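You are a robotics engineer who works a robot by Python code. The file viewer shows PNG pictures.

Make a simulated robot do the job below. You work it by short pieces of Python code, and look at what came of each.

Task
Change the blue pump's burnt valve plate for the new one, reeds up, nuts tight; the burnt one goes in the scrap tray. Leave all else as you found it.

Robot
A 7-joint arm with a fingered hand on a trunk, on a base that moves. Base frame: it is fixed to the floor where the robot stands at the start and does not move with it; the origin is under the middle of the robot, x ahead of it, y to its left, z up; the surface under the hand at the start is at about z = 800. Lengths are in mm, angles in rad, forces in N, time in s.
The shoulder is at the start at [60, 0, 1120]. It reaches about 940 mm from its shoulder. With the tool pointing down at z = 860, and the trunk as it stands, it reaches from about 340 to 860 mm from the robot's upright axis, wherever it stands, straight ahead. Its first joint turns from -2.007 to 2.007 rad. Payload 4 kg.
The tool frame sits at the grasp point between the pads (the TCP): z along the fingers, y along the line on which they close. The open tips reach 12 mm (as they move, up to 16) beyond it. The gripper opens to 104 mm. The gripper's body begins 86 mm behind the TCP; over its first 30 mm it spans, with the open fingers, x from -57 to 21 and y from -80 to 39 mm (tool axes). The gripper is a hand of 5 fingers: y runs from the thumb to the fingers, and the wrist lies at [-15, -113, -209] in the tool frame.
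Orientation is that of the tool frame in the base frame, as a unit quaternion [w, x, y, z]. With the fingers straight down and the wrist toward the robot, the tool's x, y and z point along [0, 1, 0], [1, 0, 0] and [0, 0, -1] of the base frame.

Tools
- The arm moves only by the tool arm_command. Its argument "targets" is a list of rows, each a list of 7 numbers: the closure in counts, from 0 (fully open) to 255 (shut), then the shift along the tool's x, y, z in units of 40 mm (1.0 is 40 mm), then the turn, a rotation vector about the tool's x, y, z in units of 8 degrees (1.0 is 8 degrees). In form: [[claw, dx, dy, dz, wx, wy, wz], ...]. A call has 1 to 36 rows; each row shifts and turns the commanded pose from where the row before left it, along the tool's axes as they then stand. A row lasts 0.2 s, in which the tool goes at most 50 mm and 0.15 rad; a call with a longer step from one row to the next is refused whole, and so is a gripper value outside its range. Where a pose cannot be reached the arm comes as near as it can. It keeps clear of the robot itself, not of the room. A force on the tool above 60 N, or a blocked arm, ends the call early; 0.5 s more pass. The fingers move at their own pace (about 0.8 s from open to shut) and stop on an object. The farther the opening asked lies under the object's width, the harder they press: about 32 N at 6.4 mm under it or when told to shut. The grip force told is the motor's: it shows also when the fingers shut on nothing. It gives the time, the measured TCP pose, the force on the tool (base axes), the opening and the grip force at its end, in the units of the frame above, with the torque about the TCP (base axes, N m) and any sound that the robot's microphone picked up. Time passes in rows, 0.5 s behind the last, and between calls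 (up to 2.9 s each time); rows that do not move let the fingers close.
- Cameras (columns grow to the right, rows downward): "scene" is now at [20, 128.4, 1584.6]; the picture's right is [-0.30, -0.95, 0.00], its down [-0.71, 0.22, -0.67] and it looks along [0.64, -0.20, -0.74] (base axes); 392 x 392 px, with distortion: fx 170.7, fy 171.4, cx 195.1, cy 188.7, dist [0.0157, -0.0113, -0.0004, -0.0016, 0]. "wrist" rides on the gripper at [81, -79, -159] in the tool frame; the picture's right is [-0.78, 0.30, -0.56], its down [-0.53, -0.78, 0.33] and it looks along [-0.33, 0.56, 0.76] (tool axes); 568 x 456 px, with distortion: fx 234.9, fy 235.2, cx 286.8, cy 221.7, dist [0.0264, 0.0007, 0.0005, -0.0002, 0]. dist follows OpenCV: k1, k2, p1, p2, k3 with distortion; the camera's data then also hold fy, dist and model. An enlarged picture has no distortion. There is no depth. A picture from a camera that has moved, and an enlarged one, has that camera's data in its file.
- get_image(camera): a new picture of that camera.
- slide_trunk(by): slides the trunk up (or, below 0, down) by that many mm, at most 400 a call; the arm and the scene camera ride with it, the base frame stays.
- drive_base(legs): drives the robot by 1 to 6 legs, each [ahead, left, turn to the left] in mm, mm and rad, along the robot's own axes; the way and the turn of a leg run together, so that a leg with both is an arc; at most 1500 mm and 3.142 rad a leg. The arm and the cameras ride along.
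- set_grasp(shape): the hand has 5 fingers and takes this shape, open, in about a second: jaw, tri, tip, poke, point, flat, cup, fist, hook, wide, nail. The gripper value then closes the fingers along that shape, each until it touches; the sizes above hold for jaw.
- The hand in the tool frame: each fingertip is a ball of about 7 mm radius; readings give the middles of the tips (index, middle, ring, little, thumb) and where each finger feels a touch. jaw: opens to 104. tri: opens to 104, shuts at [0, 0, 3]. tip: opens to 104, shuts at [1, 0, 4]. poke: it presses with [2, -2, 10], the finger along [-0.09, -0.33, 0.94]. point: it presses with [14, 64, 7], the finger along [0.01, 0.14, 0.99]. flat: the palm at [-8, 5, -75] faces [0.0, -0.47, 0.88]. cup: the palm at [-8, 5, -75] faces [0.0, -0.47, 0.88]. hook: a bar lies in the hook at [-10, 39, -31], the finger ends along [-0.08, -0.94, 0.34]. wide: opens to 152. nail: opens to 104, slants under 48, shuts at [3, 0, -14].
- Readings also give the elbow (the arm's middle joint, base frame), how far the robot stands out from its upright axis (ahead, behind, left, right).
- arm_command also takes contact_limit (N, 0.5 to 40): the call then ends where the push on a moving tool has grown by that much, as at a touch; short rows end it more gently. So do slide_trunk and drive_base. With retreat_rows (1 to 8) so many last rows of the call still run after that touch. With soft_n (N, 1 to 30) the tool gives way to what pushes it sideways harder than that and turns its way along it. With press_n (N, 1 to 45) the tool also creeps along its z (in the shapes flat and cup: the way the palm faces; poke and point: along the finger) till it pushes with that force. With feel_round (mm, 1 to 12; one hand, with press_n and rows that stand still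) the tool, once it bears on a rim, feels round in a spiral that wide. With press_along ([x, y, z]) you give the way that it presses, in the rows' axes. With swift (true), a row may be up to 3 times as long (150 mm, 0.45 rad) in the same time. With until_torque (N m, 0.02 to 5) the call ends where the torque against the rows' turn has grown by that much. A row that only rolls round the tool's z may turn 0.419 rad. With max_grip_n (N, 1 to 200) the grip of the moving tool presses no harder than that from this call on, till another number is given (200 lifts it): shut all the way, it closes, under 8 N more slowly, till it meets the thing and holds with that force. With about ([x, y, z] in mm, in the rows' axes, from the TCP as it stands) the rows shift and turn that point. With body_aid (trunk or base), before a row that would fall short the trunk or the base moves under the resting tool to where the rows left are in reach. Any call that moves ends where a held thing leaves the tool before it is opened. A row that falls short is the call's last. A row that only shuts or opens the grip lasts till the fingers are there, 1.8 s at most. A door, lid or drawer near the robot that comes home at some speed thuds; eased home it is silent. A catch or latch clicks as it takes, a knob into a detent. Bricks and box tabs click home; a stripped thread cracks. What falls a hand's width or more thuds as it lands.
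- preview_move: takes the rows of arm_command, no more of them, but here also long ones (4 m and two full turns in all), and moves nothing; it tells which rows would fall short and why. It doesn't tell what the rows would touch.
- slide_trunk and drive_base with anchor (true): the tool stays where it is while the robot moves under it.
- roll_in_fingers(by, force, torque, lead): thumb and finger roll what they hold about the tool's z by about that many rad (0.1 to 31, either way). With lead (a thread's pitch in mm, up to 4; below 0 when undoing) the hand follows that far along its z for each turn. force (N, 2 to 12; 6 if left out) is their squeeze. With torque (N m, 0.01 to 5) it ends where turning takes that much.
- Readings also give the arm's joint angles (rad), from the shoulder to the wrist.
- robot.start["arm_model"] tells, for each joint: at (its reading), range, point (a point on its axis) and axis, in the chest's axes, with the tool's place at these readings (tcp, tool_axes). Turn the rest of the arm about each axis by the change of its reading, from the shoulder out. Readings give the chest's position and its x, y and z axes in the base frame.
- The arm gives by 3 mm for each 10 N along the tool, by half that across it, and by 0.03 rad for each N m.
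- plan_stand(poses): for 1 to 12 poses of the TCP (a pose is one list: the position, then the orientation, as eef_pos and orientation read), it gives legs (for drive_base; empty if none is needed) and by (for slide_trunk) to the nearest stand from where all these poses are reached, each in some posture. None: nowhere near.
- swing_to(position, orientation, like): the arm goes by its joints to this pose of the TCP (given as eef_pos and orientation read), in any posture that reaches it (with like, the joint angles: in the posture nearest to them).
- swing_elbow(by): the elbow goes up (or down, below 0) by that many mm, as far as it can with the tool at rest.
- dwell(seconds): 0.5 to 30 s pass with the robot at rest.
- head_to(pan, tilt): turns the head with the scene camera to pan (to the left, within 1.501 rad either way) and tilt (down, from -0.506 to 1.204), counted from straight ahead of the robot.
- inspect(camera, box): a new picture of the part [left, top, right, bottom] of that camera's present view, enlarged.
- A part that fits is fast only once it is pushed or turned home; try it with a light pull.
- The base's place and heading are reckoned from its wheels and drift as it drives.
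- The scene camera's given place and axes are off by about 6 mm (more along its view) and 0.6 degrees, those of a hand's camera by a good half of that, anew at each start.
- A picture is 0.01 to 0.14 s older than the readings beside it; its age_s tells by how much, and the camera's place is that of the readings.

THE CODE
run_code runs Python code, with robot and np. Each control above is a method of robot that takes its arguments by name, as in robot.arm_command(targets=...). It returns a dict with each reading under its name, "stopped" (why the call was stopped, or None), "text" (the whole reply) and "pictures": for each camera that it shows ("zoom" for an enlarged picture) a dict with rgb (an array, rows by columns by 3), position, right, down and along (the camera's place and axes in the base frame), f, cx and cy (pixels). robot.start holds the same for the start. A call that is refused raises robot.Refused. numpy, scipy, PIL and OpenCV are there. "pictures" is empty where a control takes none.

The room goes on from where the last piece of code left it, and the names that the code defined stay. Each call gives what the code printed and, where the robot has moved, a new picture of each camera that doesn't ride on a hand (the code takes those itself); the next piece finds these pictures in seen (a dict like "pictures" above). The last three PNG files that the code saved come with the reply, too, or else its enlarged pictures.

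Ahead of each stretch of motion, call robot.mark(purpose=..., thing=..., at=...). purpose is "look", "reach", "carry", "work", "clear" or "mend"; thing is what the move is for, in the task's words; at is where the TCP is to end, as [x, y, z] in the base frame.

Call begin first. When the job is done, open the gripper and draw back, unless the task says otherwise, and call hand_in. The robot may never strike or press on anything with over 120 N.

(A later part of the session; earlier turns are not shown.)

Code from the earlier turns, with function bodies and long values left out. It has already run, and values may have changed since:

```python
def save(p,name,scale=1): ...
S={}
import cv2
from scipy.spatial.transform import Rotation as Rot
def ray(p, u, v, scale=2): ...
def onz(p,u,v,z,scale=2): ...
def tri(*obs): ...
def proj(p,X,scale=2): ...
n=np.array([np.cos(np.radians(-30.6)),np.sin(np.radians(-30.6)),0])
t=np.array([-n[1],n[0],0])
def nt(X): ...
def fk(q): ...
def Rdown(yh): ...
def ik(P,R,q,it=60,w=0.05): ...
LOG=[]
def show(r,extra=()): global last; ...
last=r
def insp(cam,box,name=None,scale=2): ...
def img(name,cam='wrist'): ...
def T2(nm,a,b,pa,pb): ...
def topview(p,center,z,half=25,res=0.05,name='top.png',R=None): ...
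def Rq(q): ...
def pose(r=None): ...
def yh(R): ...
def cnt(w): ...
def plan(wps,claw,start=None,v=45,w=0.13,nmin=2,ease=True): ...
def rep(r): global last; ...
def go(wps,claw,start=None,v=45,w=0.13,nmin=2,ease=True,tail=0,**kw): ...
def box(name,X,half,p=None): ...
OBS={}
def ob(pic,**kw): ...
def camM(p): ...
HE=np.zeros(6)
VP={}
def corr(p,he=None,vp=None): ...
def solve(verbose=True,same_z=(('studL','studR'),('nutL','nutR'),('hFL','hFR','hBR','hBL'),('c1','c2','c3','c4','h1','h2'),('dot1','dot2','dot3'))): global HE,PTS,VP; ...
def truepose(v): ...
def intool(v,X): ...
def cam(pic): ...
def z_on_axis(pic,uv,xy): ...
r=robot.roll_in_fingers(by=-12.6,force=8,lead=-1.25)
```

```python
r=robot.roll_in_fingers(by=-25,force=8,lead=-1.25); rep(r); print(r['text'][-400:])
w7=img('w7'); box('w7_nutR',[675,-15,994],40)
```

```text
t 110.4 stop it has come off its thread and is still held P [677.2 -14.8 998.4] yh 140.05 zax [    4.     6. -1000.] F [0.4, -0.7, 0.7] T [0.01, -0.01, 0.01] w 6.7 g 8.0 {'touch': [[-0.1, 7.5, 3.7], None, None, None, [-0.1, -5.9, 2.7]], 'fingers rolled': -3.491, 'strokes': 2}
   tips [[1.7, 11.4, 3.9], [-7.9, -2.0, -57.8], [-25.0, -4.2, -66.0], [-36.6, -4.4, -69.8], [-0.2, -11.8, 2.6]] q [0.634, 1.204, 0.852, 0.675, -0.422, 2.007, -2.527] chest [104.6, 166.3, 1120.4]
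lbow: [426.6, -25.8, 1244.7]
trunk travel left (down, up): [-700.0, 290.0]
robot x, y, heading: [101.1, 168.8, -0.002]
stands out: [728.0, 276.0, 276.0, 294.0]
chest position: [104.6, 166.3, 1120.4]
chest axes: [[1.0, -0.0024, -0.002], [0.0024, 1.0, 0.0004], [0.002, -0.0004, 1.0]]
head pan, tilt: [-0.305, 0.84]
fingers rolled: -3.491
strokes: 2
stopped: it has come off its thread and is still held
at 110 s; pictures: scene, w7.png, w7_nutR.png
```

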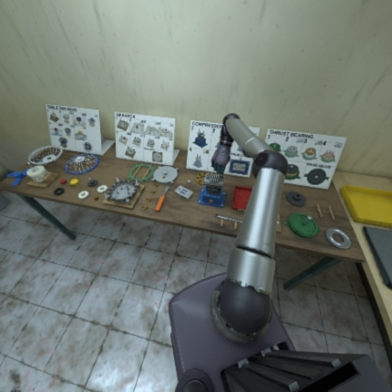

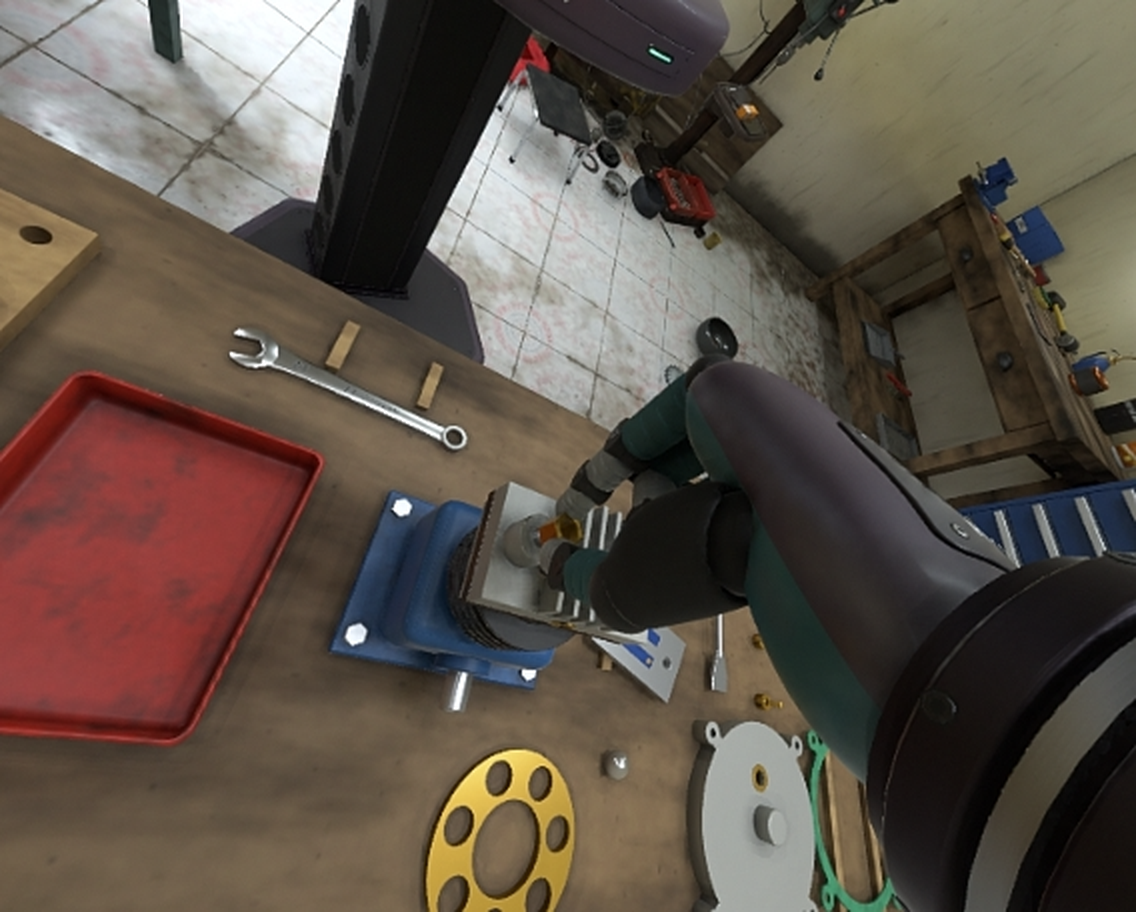

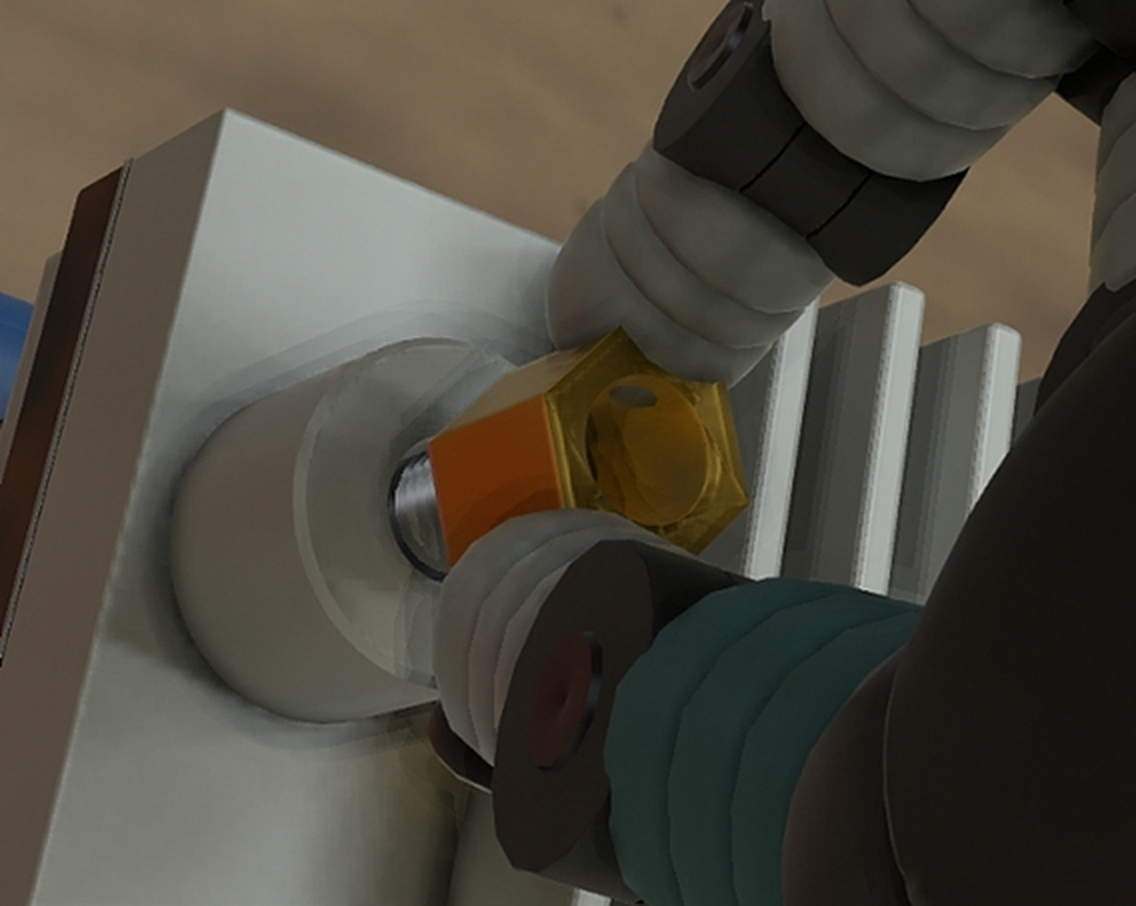

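```python
def B(nn,tt,z): return nn*n+tt*t+np.array([0,0,z])
ob('w6_nutR',hFR=(96,131)); ob('w7_nutR',hFR=(226,109),hFRb=(130,159))
P,R=pose(); zt,e=z_on_axis('w7_nutR',(648,452),PTS['studR']); print(zt,e); nutT=R.T@(np.r_[PTS['studR'][:2],zt]-P); print('nut top in tool',nutT)
spotR=B(455,385,0); spotL=B(455,425,0)
wps=[(P+[0,0,11],Rdown(138)),(P+[-2,1,24],Rdown(128)),(B(480,372,1010),Rdown(55)),(spotR+[0,0,900],Rdown(15)),(spotR+[0,0,826],Rdown(0))]
rows=plan(wps,255,v=40); print(len(rows)); print(np.array(rows)[:8]); print(robot.preview_move(targets=rows)['text'])
```

```text
1001.1950579964657 1.6561889345866683
nut top in tool [ 1.21  1.21 -2.8 ]
24
[[255.    -0.     0.    -0.27   0.01   0.05   0.25]
 [255.     0.     0.02  -0.24  -0.     0.     0.62]
 [255.     0.02   0.05  -0.09   0.    -0.     0.81]
 [255.     0.02   0.11   0.    -0.    -0.     0.8 ]
 [255.     0.04   0.18   0.01  -0.    -0.     0.8 ]
 [255.     0.07   0.23   0.01  -0.    -0.     0.8 ]
 [255.     0.11   0.26   0.02  -0.    -0.     0.8 ]
 [255.     0.15   0.28   0.02  -0.    -0.     0.8 ]]
every row is in reach
fingertips at the last pose, as now bent (base frame): [[598.0, 100.0, 822.0], [584.0, 91.0, 884.0], [582.0, 74.0, 892.0], [582.0, 62.0, 896.0], [575.0, 99.0, 823.0]]
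at 110 s; pictures: scene
```

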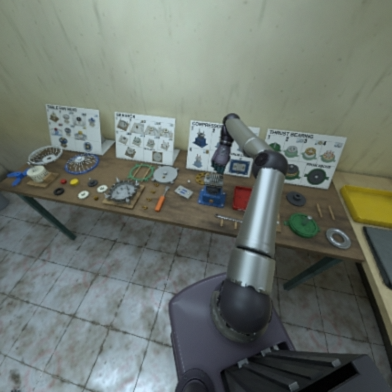

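```python
robot.mark(purpose='carry',thing='right nut',at=list(spotR+[0,0,812]))
rows=plan(wps,255,v=40); a=np.array(rows[0]); h=a.copy(); h[1:]*=0.35; h2=a.copy(); h2[1:]*=0.65
r=robot.arm_command(targets=[h.tolist(),h2.tolist()]+rows[1:],max_grip_n=8); rep(r)
w8=img('w8'); P,R=pose(); box('w8_nut',P+R@[0,0,4],40)
```

```text
t 115.8 stop None P [587.7  98.1 826.4] yh 0.41 zax [    3.    -3. -1000.] F [0.6, 0.4, 0.3] T [-0.01, -0.02, -0.01] w 6.8 g 7.6 {'touch': [[0.5, 5.6, 4.8], None, None, None, [-0.1, -6.6, 3.2]], "joints allow a turn about the tool's z of": [6.109, -3.665]}
   tips [[1.7, 11.4, 3.9], [-7.9, -2.0, -57.8], [-25.0, -4.2, -66.0], [-36.6, -4.4, -69.8], [-0.2, -11.8, 2.6]] q [0.925, 0.949, 0.745, 2.155, 0.527, -0.466, -1.168] chest [103.6, 167.0, 1119.9]
at 116 s; pictures: scene, w8.png, w8_nut.png
```

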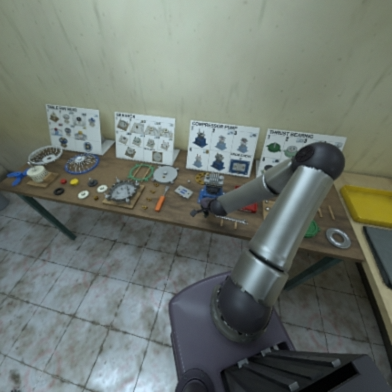

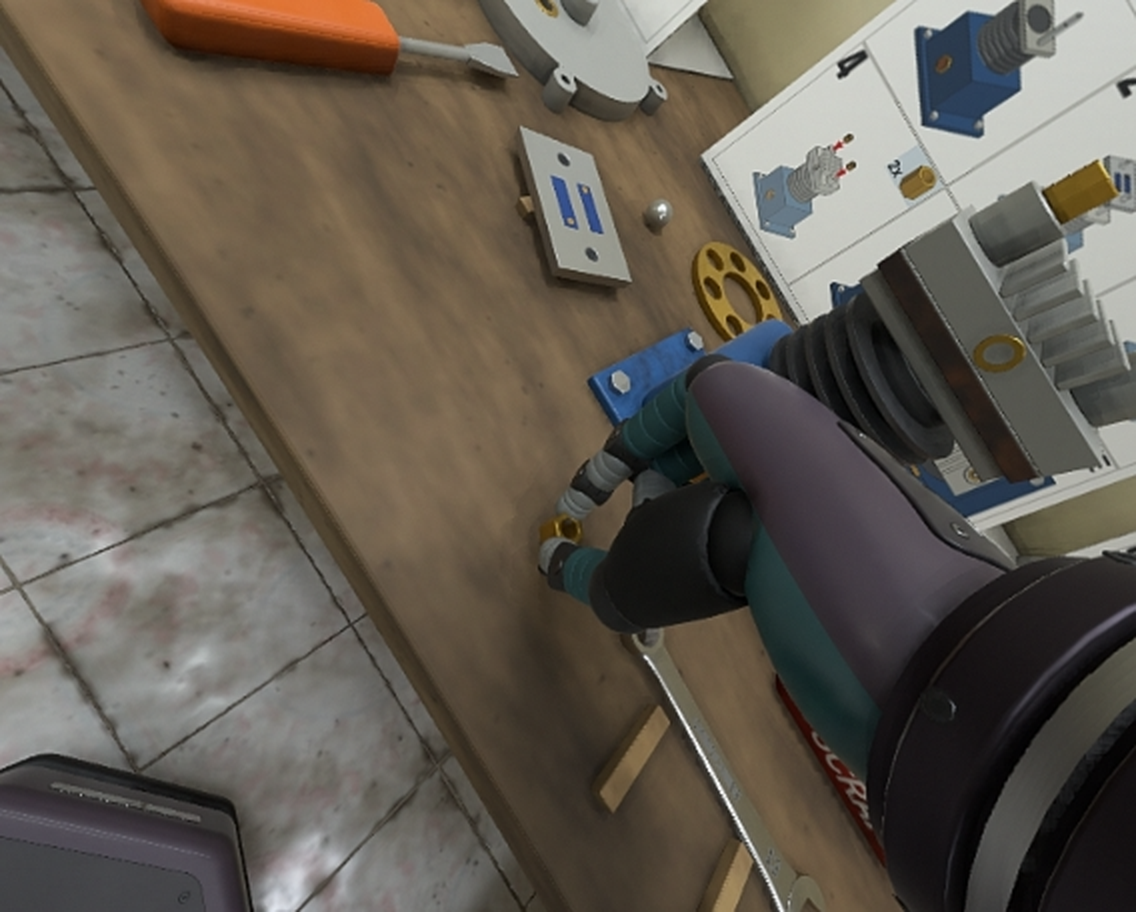

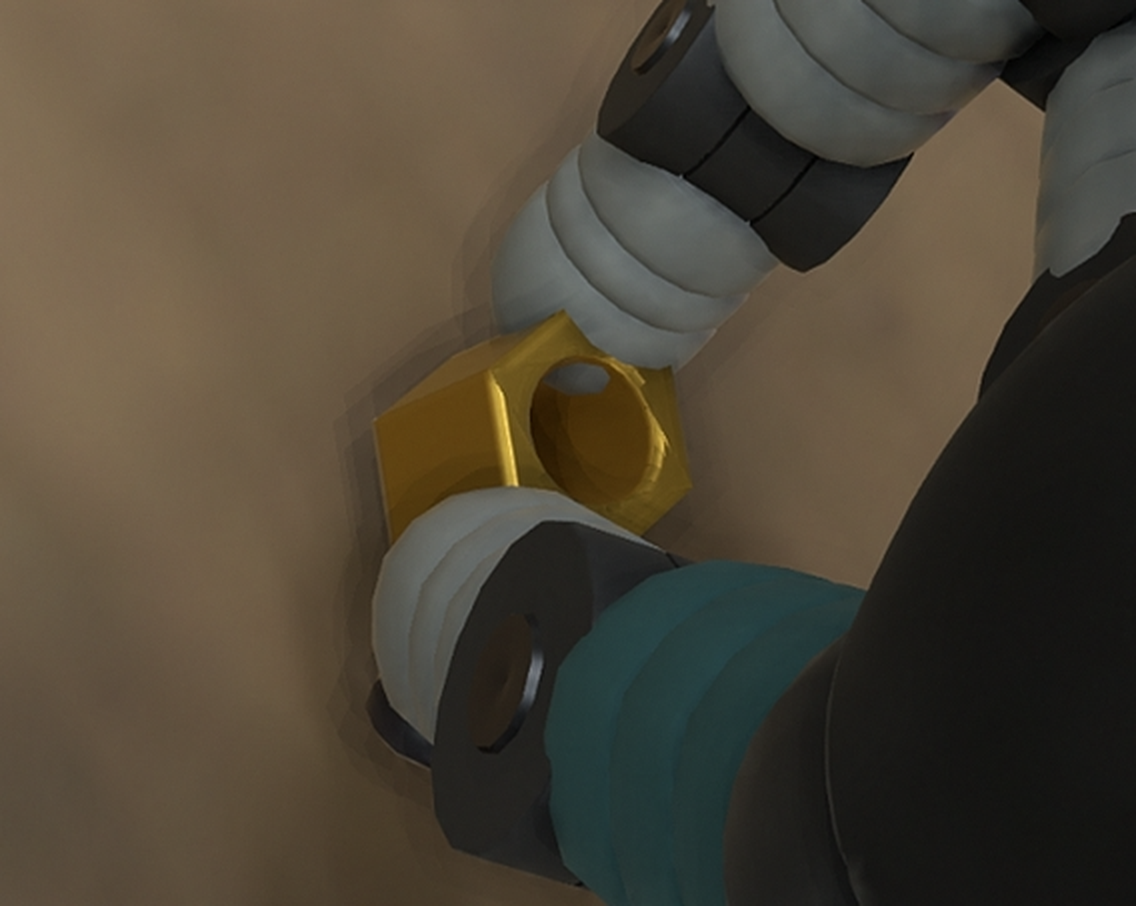

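```python
insp('wrist',[420,70,568,250],'w8_pump'); insp('wrist',[235,55,345,150],'w8_plate')
P,R=pose()
go([([P[0],P[1],816],Rdown(0)),([P[0],P[1],808],Rdown(0))],255,v=2.5,ease=False,contact_limit=2.0,max_grip_n=8)
w9=img('w9'); P,R=pose(); box('w9_nut',P+R@[0,0,4],40); S['w8_pump'] and save(S['w8_pump'],'w8_pump.png',2); save(S['w8_plate'],'w8_plate.png',2)
```

```text
8 rows
t 117.9 stop stopped in row 8: the force on the tool changed by as much as was asked; the commanded pose now lies on the row's line, as far along as the tool got P [588.3 100.  813.6] yh -0.16 zax [    3.    -3. -1000.] F [-0.2, -0.7, -0.2] T [0.0, -0.03, -0.06] w 6.8 g 8.4 {'touch': [[1.2, 6.8, 4.1], None, None, None, [-0.2, -6.4, 3.0]], "joints allow a turn about the tool's z of": [6.109, -3.665], 'stopped in row 8': "the force on the tool changed by as much as was asked; the commanded pose now lies on the row's line, as far along as the tool got"}
   tips [[1.7, 11.4, 3.9], [-7.9, -2.0, -57.8], [-25.0, -4.2, -66.0], [-36.6, -4.4, -69.8], [-0.2, -11.8, 2.6]] q [0.913, 0.998, 0.737, 2.147, 0.499, -0.506, -1.154] chest [103.5, 167.1, 1119.9]
at 118 s; pictures: scene, w9_nut.png, w8_pump.png, w8_plate.png
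```

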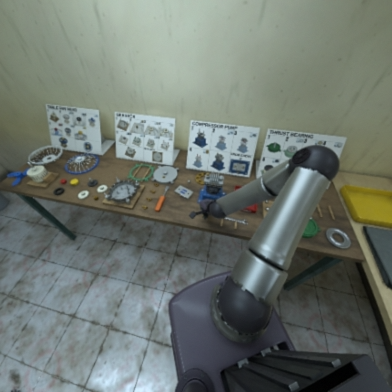

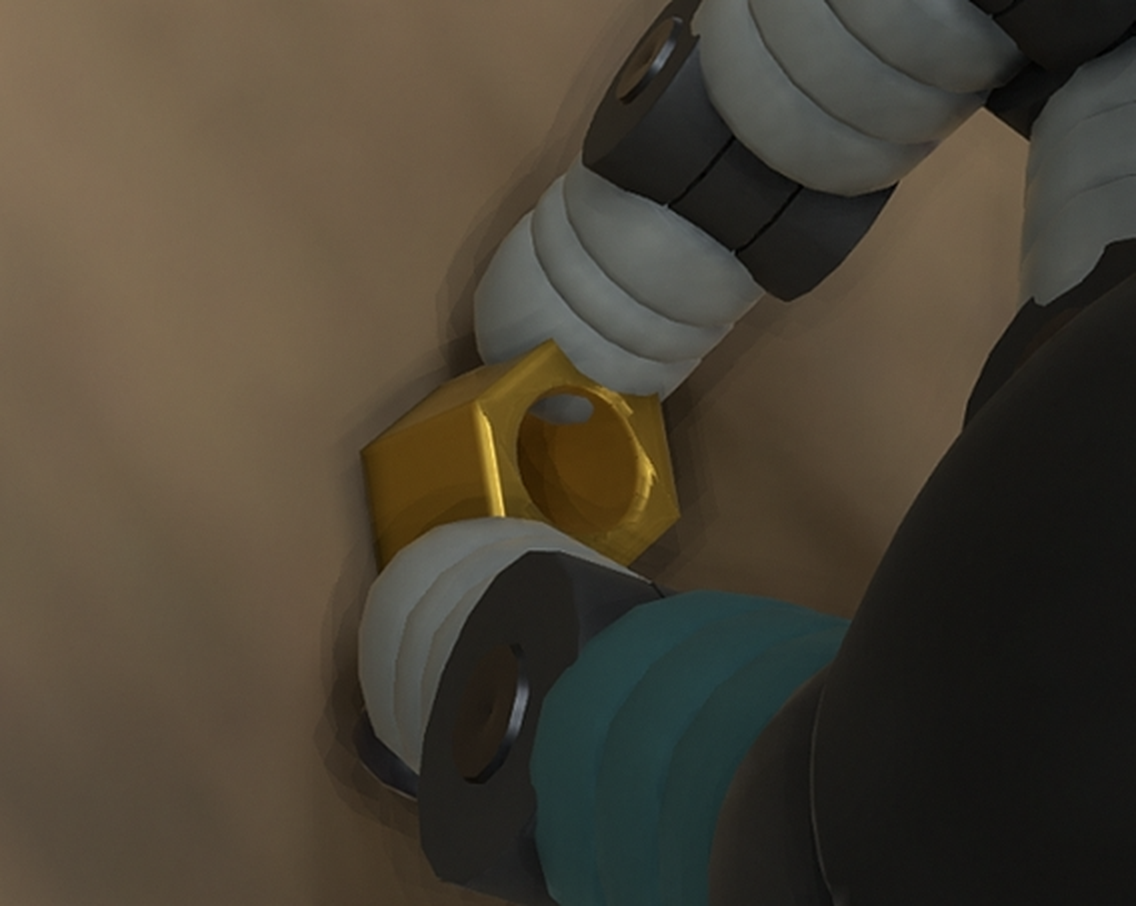

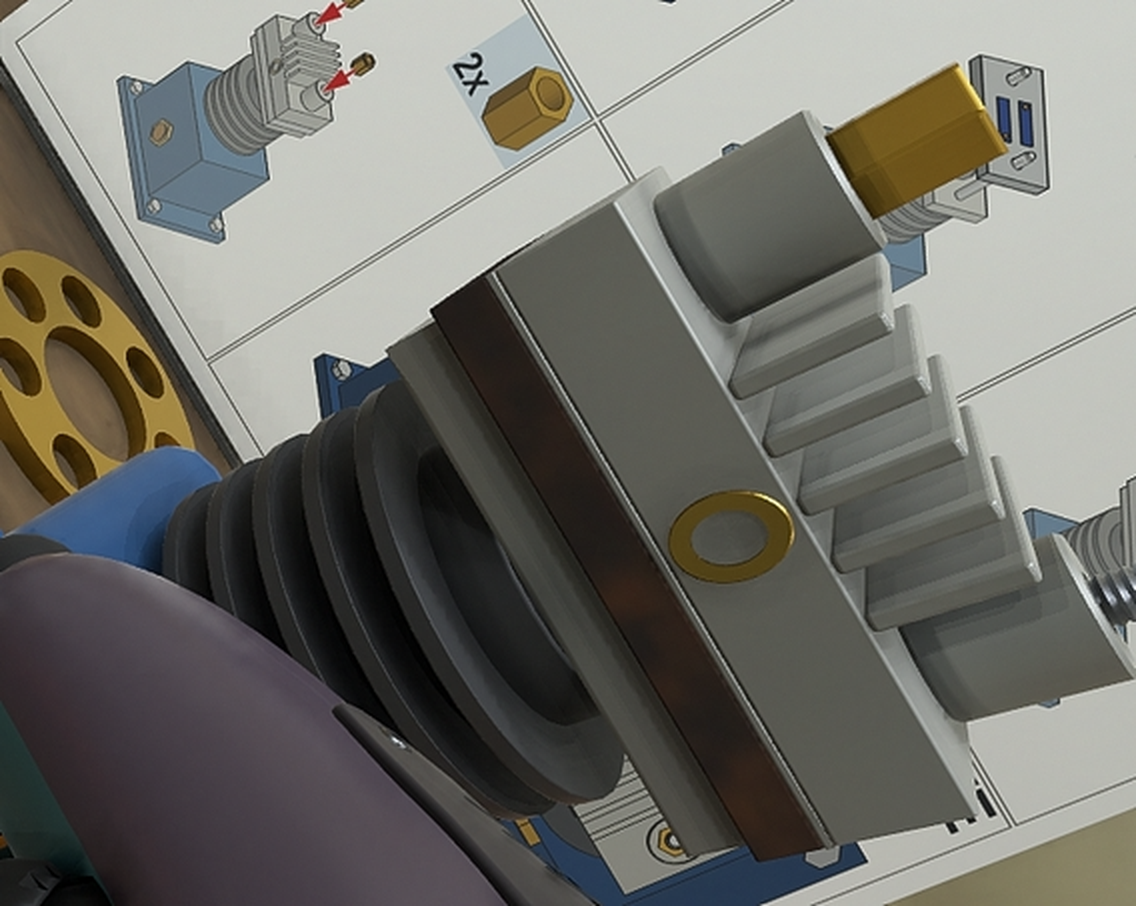

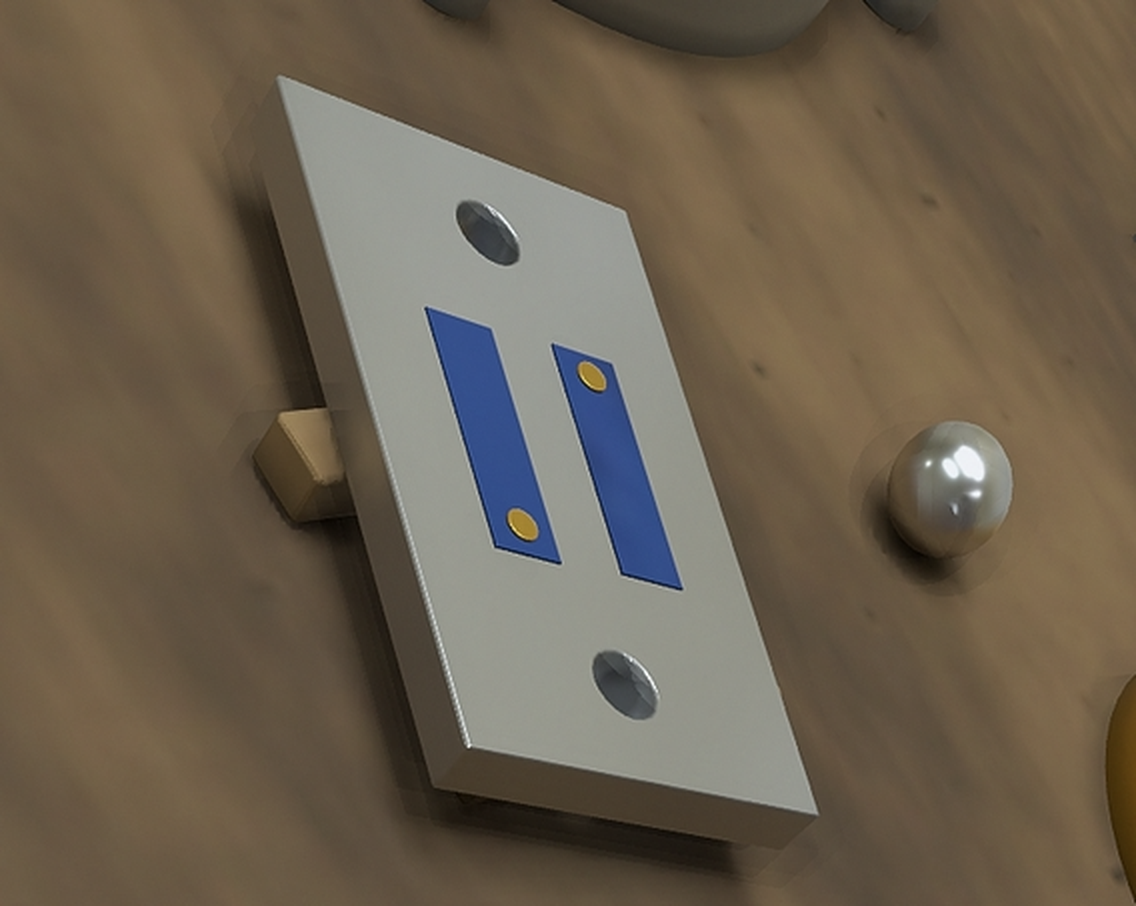

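```python
ob('w8_plate',h1=(488,232),h2=(625,684),c1=(279,76),c2=(626,211),c3=(818,814),c4=(470,747),riv=(522,524),riv2=(592,376))
ob('w8_pump',hFL=(617,201),hFR=(973,817),hFLb=(494,271),hFRb=(833,845),plFLb=(430,311))
solve(False); print({k:PTS[k] for k in('studL','studR','nutL','h1','h2','hFL','hFLb','plFLb')})
P,R=pose(); placeR=(P.copy(),R.copy())
PC=np.array([0.7,-0.4,0])
tgtL=np.r_[PTS['studL'][:2],0]-Rdown(-60)@PC
robot.mark(purpose='clear',thing='right nut',at=list(P+[0,0,25]))
r=robot.arm_command(targets=[[255,0,0,0.6/40,0,0,0],[cnt(24),0,0,0,0,0,0]],max_grip_n=8); rep(r)
img('w10'); box('w10_nut',P+R@[0,0,4],40)
```

```text
cost 53.89163646301258 HE [ 0.43 -1.36 -2.46] [-7.35 -1.91 -0.54] sd [0.39 0.53 0.73] [2.14 1.47 2.54]
[(('hFRb', 'w1_pump'), [2.4, -1.5]), (('hFR', 'w8_pump'), [2.1, -2.5]), (('hFLb', 'w8_pump'), [-0.5, 2.2]), (('hBR', 'w5_all'), [0.5, -9.7]), (('c2', 'w5_all'), [-0.0, 2.3]), (('s2b', 'w3_span'), [2.0, -0.7]), (('dot1', 'w3_span'), [-0.2, 2.1])]
{'studL': array([709.8 ,  44.36, 989.99]), 'studR': array([675.94, -14.74, 989.87]), 'nutL': array([709.72,  44.43, 991.15]), 'h1': array([805.48, 183.  , 816.03]), 'h2': array([752.39, 140.19, 816.03]), 'hFL': array([692.73,  70.08, 959.5 ]), 'hFLb': array([692.47,  70.22, 944.36]), 'plFLb': array([692.61,  70.17, 935.73])}
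t 119.4 stop None P [586.  100.7 812.6] yh -0.16 zax [    3.    -3. -1000.] F [0.1, 0.4, 0.7] T [-0.02, -0.02, 0.0] w 23.2 g 0.2 {"joints allow a turn about the tool's z of": [6.109, -3.665]}
   tips [[-0.4, 20.4, 3.6], [-9.3, -4.9, -48.7], [-24.7, -6.6, -56.5], [-36.6, -8.9, -63.0], [-1.1, -20.4, 3.1]] q [0.915, 1.0, 0.737, 2.147, 0.497, -0.506, -1.154] chest [103.6, 167.1, 1119.9]
at 119 s; pictures: scene, w10.png, w10_nut.png
```

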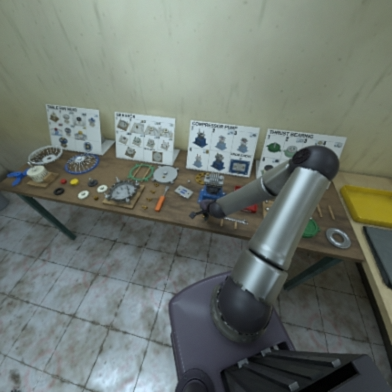

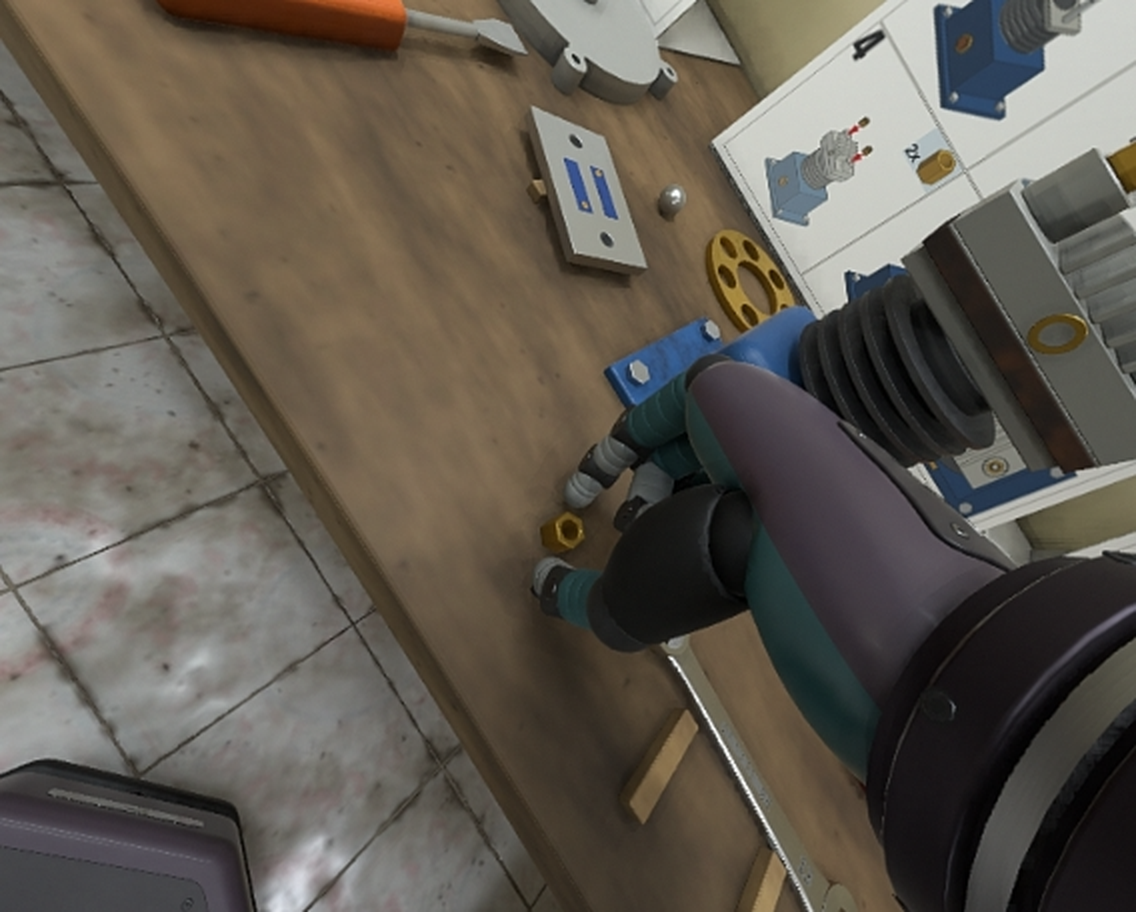

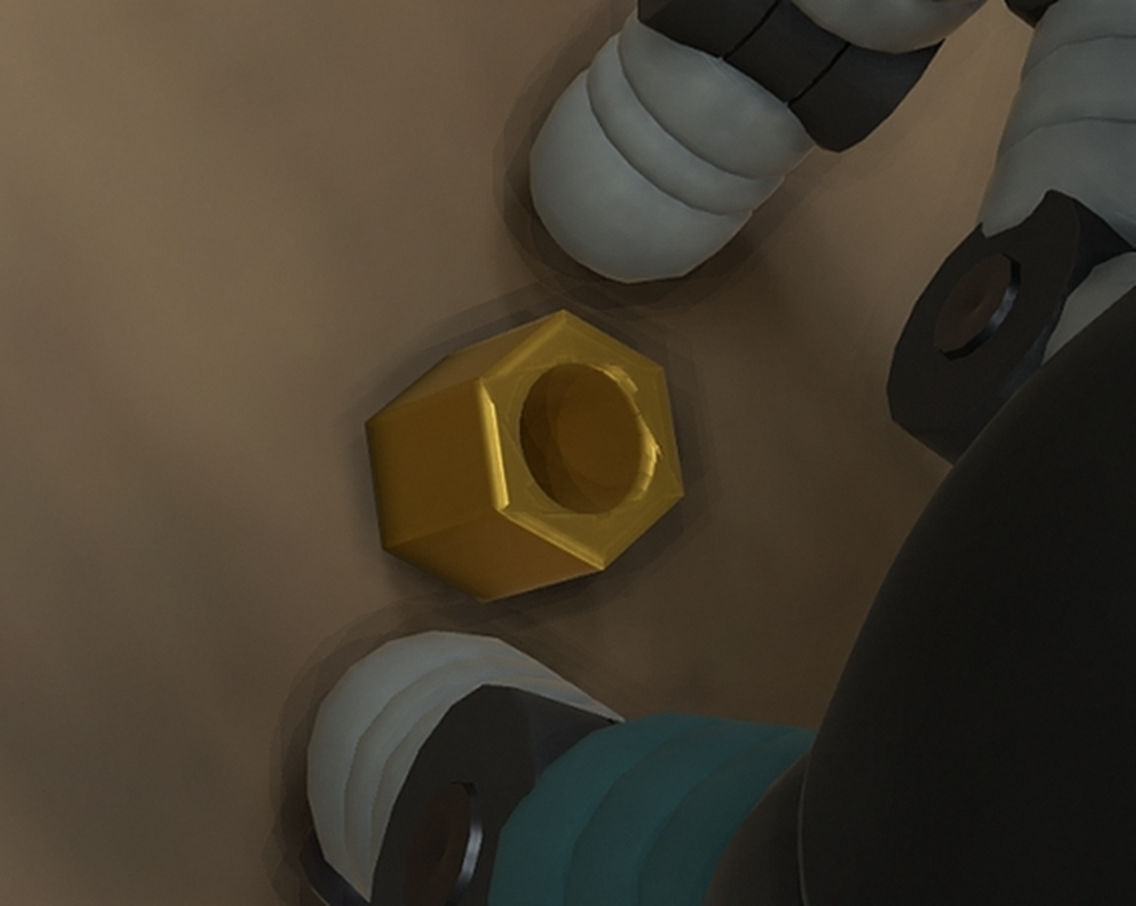

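```python
for k in ['w1','w2','w3','w4','w5','w6','w7','w8','w9','w10']:
    p=S[k]; R=Rq(p['quat']); print(k,R.T@(p['position']-p['tcp']), Rot.from_matrix(R.T@camM(p)).as_rotvec()*1000)
for L in LOG:
    p,Rr,_,_=fk(np.array(L['joint angles'])); C=np.array(L['chest axes']).T; pw=np.array(L['chest position'])+C@p
    R=Rq(L['orientation']); print(L['clock'],R.T@(np.array(L['eef_pos'])-pw),Rot.from_matrix((C@Rr).T@R).as_rotvec()*1000,L['width'])
```

```text
w1 [  81.07  -78.24 -157.8 ] [-672.68  671.74 2506.84]
w2 [  81.18  -78.48 -157.58] [-674.6   673.72 2505.07]
w3 [  80.77  -77.66 -157.71] [-672.8   670.95 2506.47]
w4 [  80.38  -78.15 -157.33] [-671.18  674.1  2507.42]
w5 [  81.68  -77.6  -158.14] [-674.79  669.42 2504.66]
w6 [  80.96  -77.85 -157.35] [-670.84  674.23 2507.77]
w7 [  80.73  -76.99 -158.76] [-673.99  672.17 2504.58]
w8 [  82.72  -78.97 -158.16] [-674.44  670.3  2507.08]
w9 [  82.23  -80.29 -157.66] [-673.97  670.73 2506.25]
w10 [  81.54  -76.69 -157.45] [-674.02  672.04 2505.52]
2.9 [1.32 0.42 0.56] [3.19 2.01 1.35] 103.5
6.2 [1.77 0.18 0.62] [-1.41 -0.24  0.47] 28.4
7.3 [ 1.47 -0.94  1.28] [ 1.27 -2.47 -0.28] 22.2
20.7 [-0.4   0.16  0.38] [-2.53  1.52  0.72] 14.6
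90.8 [-1.77  0.55  0.4 ] [-0.78 -1.56  0.99] 14.0
110.4 [-1.75 -0.99  1.  ] [-0.2  -0.37 -0.63] 6.7
115.8 [-0.07  0.92  1.5 ] [ 0.84  1.2  -0.45] 6.8
117.9 [-1.55  1.82  1.  ] [0.08 0.69 2.13] 6.8
119.4 [-0.52 -0.22  1.41] [-0.36 -0.15  1.77] 23.2
at 119 s; pictures: none, as the robot has not moved
```

```python
def fkw(L):
    p,Rr,_,_=fk(np.array(L['joint angles'])); C=np.array(L['chest axes']).T; return np.array(L['chest position'])+C@p, C@Rr
for k,L in zip(['w2','w3','w4','w5','w6','w7','w8','w9','w10'],LOG):
    p=S[k]; pw,R=fkw(L); print(k,R.T@(p['position']-pw), Rot.from_matrix(R.T@camM(p)).as_rotvec()*1000)
print(S['w9']['position'],S['w10']['position'],S['w9_nut']['position'],S['w10_nut']['position'])
# the true shift between w9 and w10 from the pictures
a=cv2.cvtColor(S['w9']['rgb'],cv2.COLOR_RGB2GRAY);b=cv2.cvtColor(S['w10']['rgb'],cv2.COLOR_RGB2GRAY)
pts=np.array([[[266,53]],[[322,136]],[[355,72]],[[529,166]],[[462,120]],[[313,400]]],np.float32)
nx,st,_=cv2.calcOpticalFlowPyrLK(a,b,pts,None); print((nx-pts)[:,0])
for X in (PTS['c1'],PTS['c3'],PTS['hFLb'],PTS['s1a']): print(proj(corr(S['w10']),X,1)-proj(corr(S['w9']),X,1))
```

```text
w2 [  82.29  -77.45 -157.43] [-671.7   670.07 2507.86]
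w3 [  82.62  -77.67 -156.96] [-673.82  672.61 2506.54]
w4 [  82.21  -78.92 -155.94] [-673.58  671.62 2506.16]
w5 [  81.09  -77.79 -157.69] [-674.21  673.11 2505.63]
w6 [  79.51  -77.34 -156.77] [-673.49  674.51 2507.76]
w7 [  78.98  -78.06 -157.72] [-674.19  672.41 2503.79]
w8 [  82.42  -77.95 -156.81] [-672.46  669.73 2507.42]
w9 [  80.74  -78.29 -156.72] [-674.16  670.5  2508.55]
w10 [  81.17  -76.82 -156.  ] [-675.2   672.15 2507.  ]
[507.8 182.9 970.8] [509.1 182.9 969.6] [507.8 182.9 970.8] [509.1 182.9 969.6]
[[ 0.27 -0.69]
 [ 0.51 -0.22]
 [ 0.25 -0.35]
 [ 1.09 -0.61]
 [ 1.19 -0.52]
 [ 0.48 -0.13]]
[[ 0.09 -0.13]]
[[0.37 0.29]]
[[2.15 0.14]]
[[0.59 3.01]]
at 119 s; pictures: none, as the robot has not moved
```

```python
ks=['w0','w1','w2','w3','w4','w5','w6','w7','w8','w9','w10']
CP=np.mean([Rq(S[k]['quat']).T@(S[k]['position']-S[k]['tcp']) for k in ks],0)
CR=Rot.from_matrix([Rq(S[k]['quat']).T@camM(S[k]) for k in ks]).mean().as_matrix(); print(CP)
def rigid(p):
    if p.get('rigid'): return p
    R1=Rq(p['quat']); R2=Rot.from_matrix(camM(p)@CR.T).as_matrix(); R=Rot.from_matrix([R1,R2]).mean().as_matrix()
    P=0.5*(p['tcp']+p['position']-R@CP)
    q=Rot.from_matrix(R).as_quat(); p['tcp']=P; p['quat']=[q[3],q[0],q[1],q[2]]; p['position']=P+R@CP; p['right'],p['down'],p['along']=(R@CR).T; p['rigid']=True
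    return p
for k in S:
    if k[0]=='w': rigid(S[k])
def insp(cam_,box_,name=None,scale=2):
    r=robot.inspect(camera=cam_,box=[int(b) for b in box_]); p=r['pictures']['zoom']; p['tcp']=np.array(last['eef_pos']); p['quat']=last['orientation']
    if cam_=='wrist': rigid(p)
    if name: S[name]=p; save(p,name+'.png',scale)
    return p
def img(name):
    r=robot.get_image(camera='wrist'); p=r['pictures']['wrist']; p['tcp']=np.array(last['eef_pos']); p['quat']=last['orientation']; rigid(p); S[name]=p; save(p,name+'.png',2); return p
SIG=np.array([.6,.6,.5,.0015,.0015,.0015]); del OBS['hBR']['w5_all']
solve()
print('nut in tool w4',intool('w4',PTS['nutR']),'w5',intool('w5',PTS['studR']))
tgtL=np.r_[PTS['studL'][:2],0]-Rdown(-60)@PC
P0=np.array([587.2,100.2,812.9])
robot.mark(purpose='reach',thing='left nut',at=list(tgtL+[0,0,989]))
go([(P0+[0,0,22],Rdown(0)),(P0+[3,-2,120],Rdown(-15)),(B(490,390,1005),Rdown(-40)),(tgtL+[-8,4,1018],Rdown(-58)),(tgtL+[0,0,1005],Rdown(-60)),(tgtL+[0,0,989],Rdown(-60))],cnt(25),start=(P0,Rdown(0)),v=36)
img('w11'); box('w11_nutL',PTS['nutL'],40); box('w11_pump',[695,20,965],90)
```

```text
[  81.21  -78.19 -157.89]
cost 41.46370606115781 HE [ 0.48 -1.28 -2.37] [-7.25 -1.54 -0.83] sd [0.4  0.59 0.81] [2.36 1.57 2.98]
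w0 [-0.67 -2.49 -0.03] [ 0.2  -0.54 -1.44]
w1 [ 0.26  0.02 -0.2 ] [-0.31  0.58 -0.9 ]
w3 [ 0.01  0.38 -0.04] [ 0.03 -0.27  0.42]
w4 [ 0.42 -0.73  0.14] [-0.28  0.57  0.15]
w5 [0.95 0.33 0.12] [-0.51 -0.05  0.45]
w6 [-0.71 -0.14 -0.06] [-0.03  0.08  0.03]
w7 [-0.49 -0.18  0.01] [-0.12  0.03  0.04]
w8 [-0.27  0.18  0.04] [-0.   -0.11 -0.24]
studL [709.93  44.22 990.07] [0.4  0.41 0.65]
studR [676.11 -14.9  989.96] [0.35 0.34 0.64]
nutL [709.85  44.29 991.25] [0.4  0.41 0.65]
nutR [676.07 -14.83 991.24] [0.35 0.35 0.65]
hFL [692.84  69.91 959.65] [0.45 0.38 0.64]
hFR [645.32 -13.04 959.53] [0.35 0.31 0.64]
hBR [693.29 -40.6  959.69] [0.41 0.4  0.65]
hBL [740.81  42.39 959.65] [0.45 0.5  0.65]
hFLb [692.59  70.05 944.53] [0.46 0.39 0.69]
hFRb [645.08 -13.13 944.53] [0.36 0.33 0.67]
plFLb [692.7   69.97 935.91] [0.51 0.4  0.68]
h1 [805.38 182.66 816.45] [0.96 0.79 0.82]
h2 [752.36 139.88 816.45] [0.74 0.59 0.81]
c1 [798.31 212.62 816.45] [1.04 0.81 0.81]
c2 [833.3  169.51 816.46] [0.97 0.87 0.82]
c3 [758.97 109.56 816.42] [0.66 0.59 0.81]
c4 [723.92 152.64 816.48] [0.75 0.54 0.81]
riv [761.54 160.28 817.18] [0.82 0.64 0.83]
riv2 [795.81 162.19 817.28] [0.92 0.75 0.87]
ring [572.8   33.8  808.94] [0.44 0.45 0.9 ]
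s1a [508.31  38.84 807.67] [0.5  0.64 0.91]
s1b [546.41  17.07 807.45] [0.45 0.52 0.9 ]
s2a [473.62 -21.99 807.35] [0.59 0.76 0.96]
s2b [511.41 -43.76 807.31] [0.52 0.64 0.97]
dot1 [546.78  45.48 800.19] [0.48 0.54 0.89]
dot2 [ 505.74 -121.25  800.2 ] [0.71 0.73 0.9 ]
dot3 [598.48 -58.57 800.19] [0.49 0.43 0.89]
boltFR [623.37 -19.67 813.5 ] [0.49 0.42 1.12]
[(('hFRb', 'w1_pump'), [2.4, -1.5]), (('hFR', 'w8_pump'), [2.3, -2.2]), (('c2', 'w5_all'), [0.1, 2.3]), (('dot1', 'w3_span'), [-0.2, 2.1])]
nut in tool w4 [ 1.48 -1.35 -2.91] w5 [ 1.53 -1.23  0.6 ]
14 rows
t 123.1 stop None P [709.   40.6 988.4] yh -60.09 zax [   -3.     3. -1000.] F [0.1, 0.2, 0.3] T [-0.04, 0.0, -0.03] w 23.2 g 0.1 {"joints allow a turn about the tool's z of": [1.92, -1.222]}
   tips [[-0.4, 20.4, 3.6], [-8.7, -4.2, -47.2], [-24.6, -7.2, -54.4], [-35.7, -8.3, -62.2], [-1.1, -20.4, 3.1]] q [0.445, 0.66, 0.524, 1.614, 1.962, -0.918, -1.401] chest [104.7, 167.9, 1119.2]
at 123 s; pictures: scene, w11.png, w11_nutL.png, w11_pump.png
```

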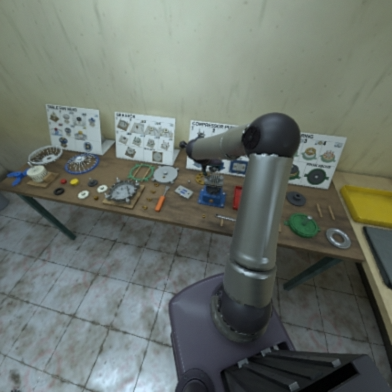

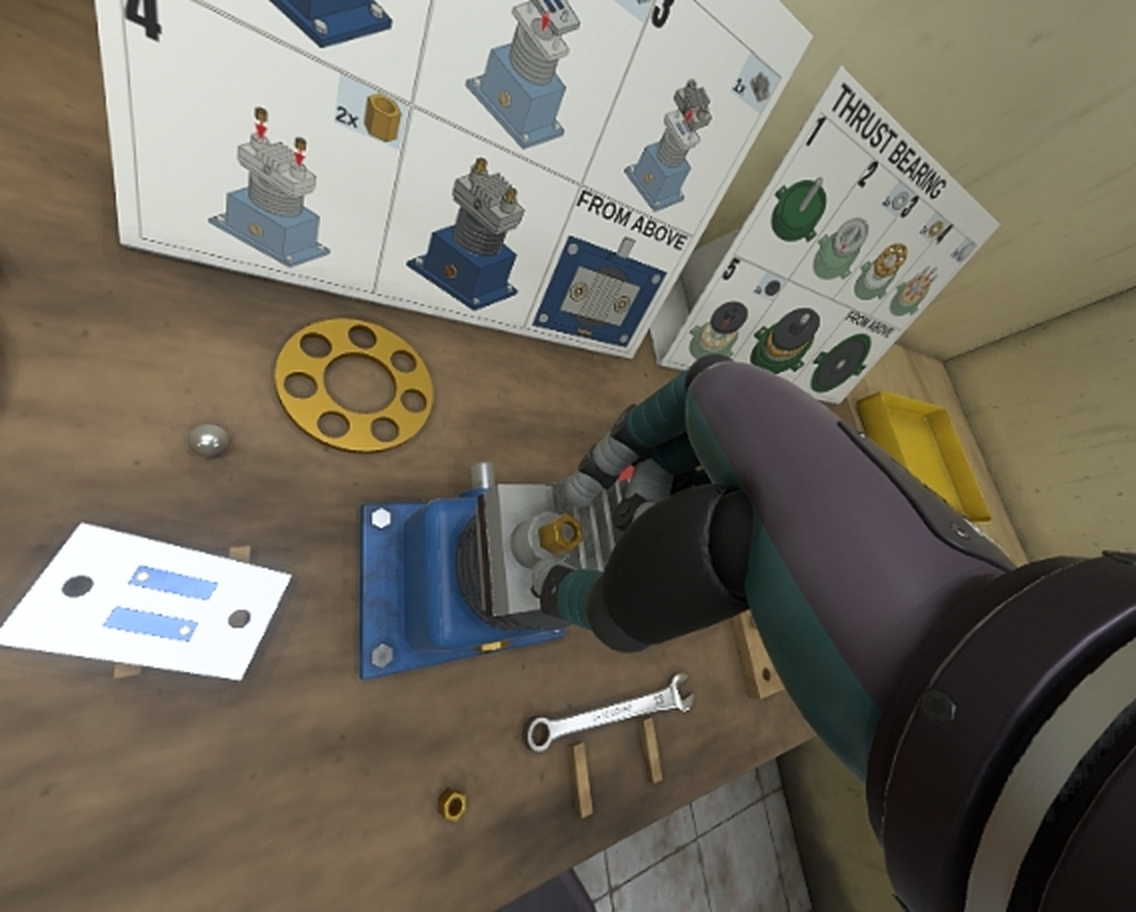

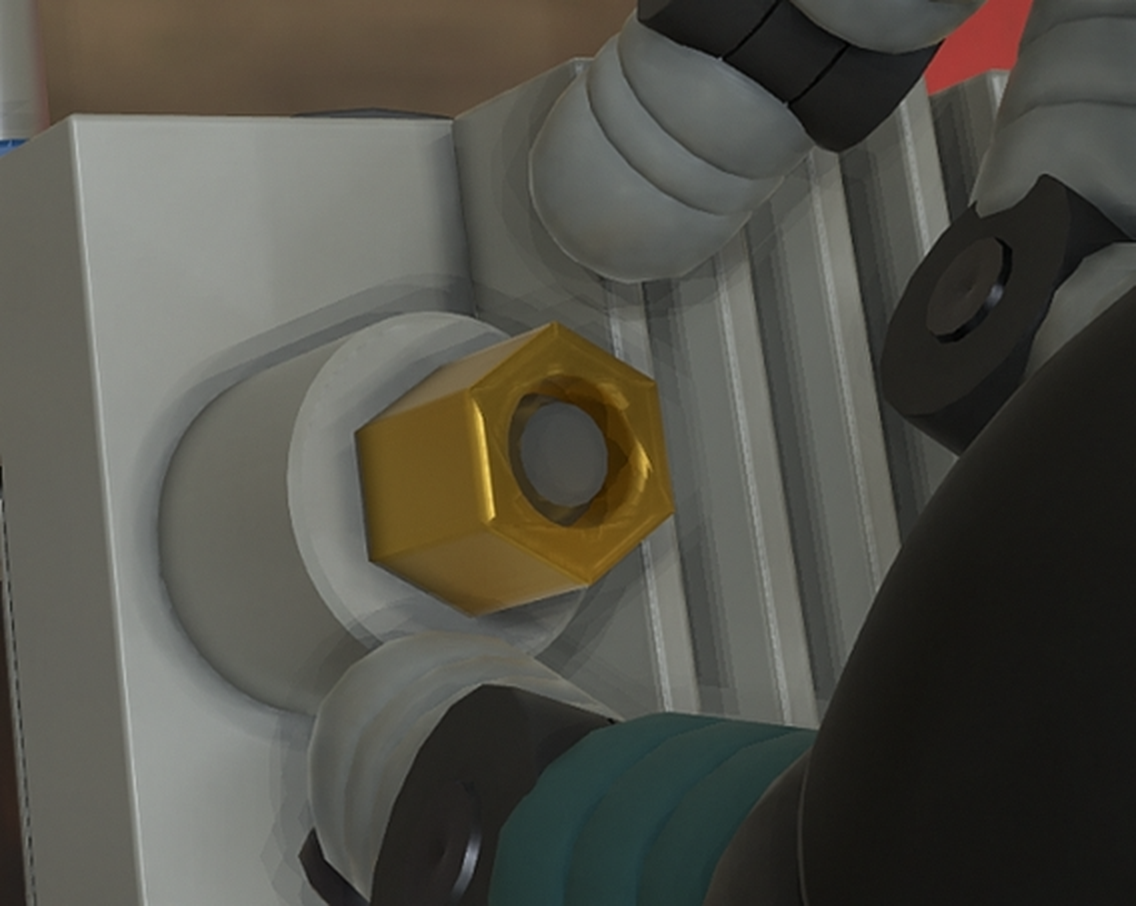

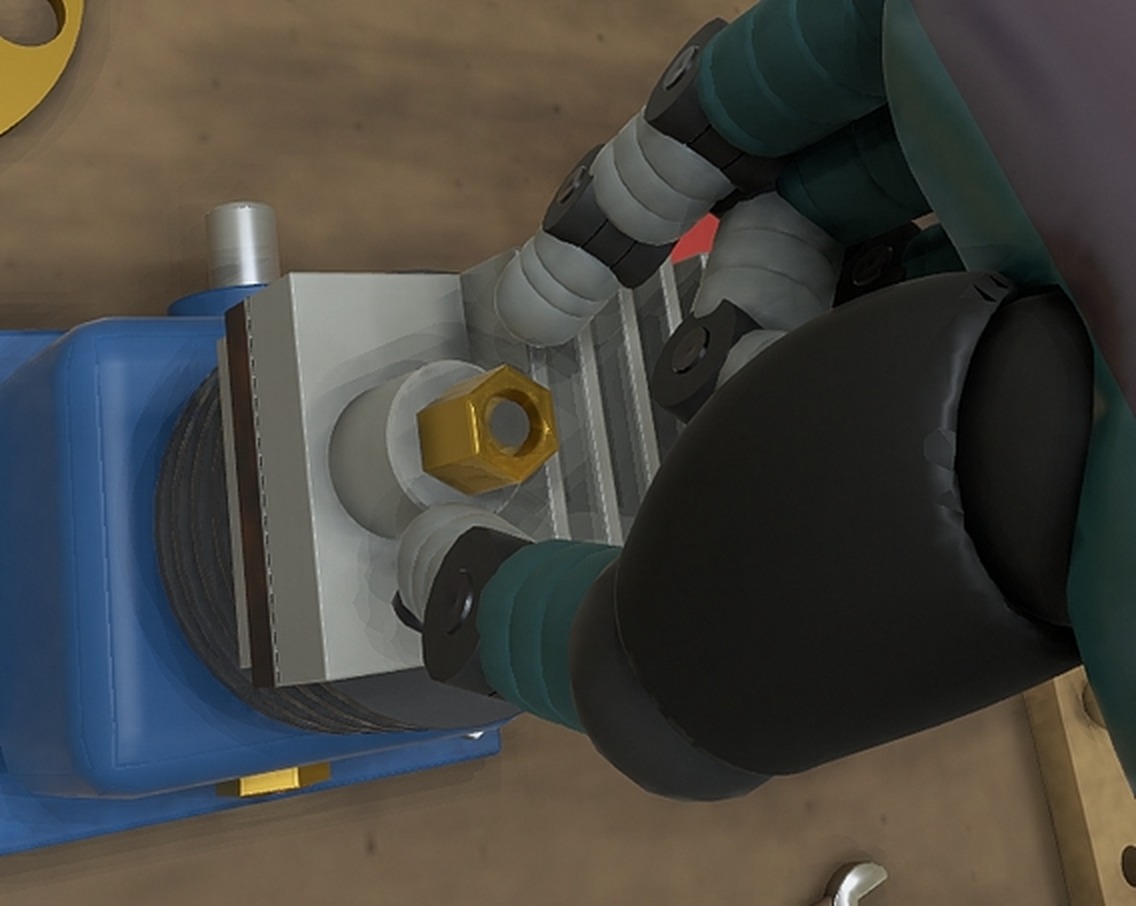

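```python
insp('wrist',[0,245,155,355],'w11_plate'); insp('wrist',[200,325,355,425],'w11_span')
ob('w11_nutL',studL=(564,453),nutL=(578,450),hBL=(73,116)); ob('w11_pump',hFL=(327,679),hFLb=(274,686),plFLb=(252,688))
solve(False); print(intool('w11',PTS['nutL']),truepose('w11')[0])
```

```text
cost 45.65786611174619 HE [ 0.45 -1.28 -2.33] [-7.26 -1.38 -0.53] sd [0.4  0.56 0.8 ] [2.22 1.52 2.79]
[(('hFRb', 'w1_pump'), [2.4, -1.5]), (('hFR', 'w8_pump'), [2.5, -2.3]), (('hFLb', 'w8_pump'), [-1.0, 2.0]), (('c2', 'w5_all'), [0.2, 2.4]), (('dot1', 'w3_span'), [-0.1, 2.1])]
[ 1.31 -2.57 -3.47] [709.88  41.31 987.97]
at 123 s; pictures: w11_plate.png, w11_span.png
```

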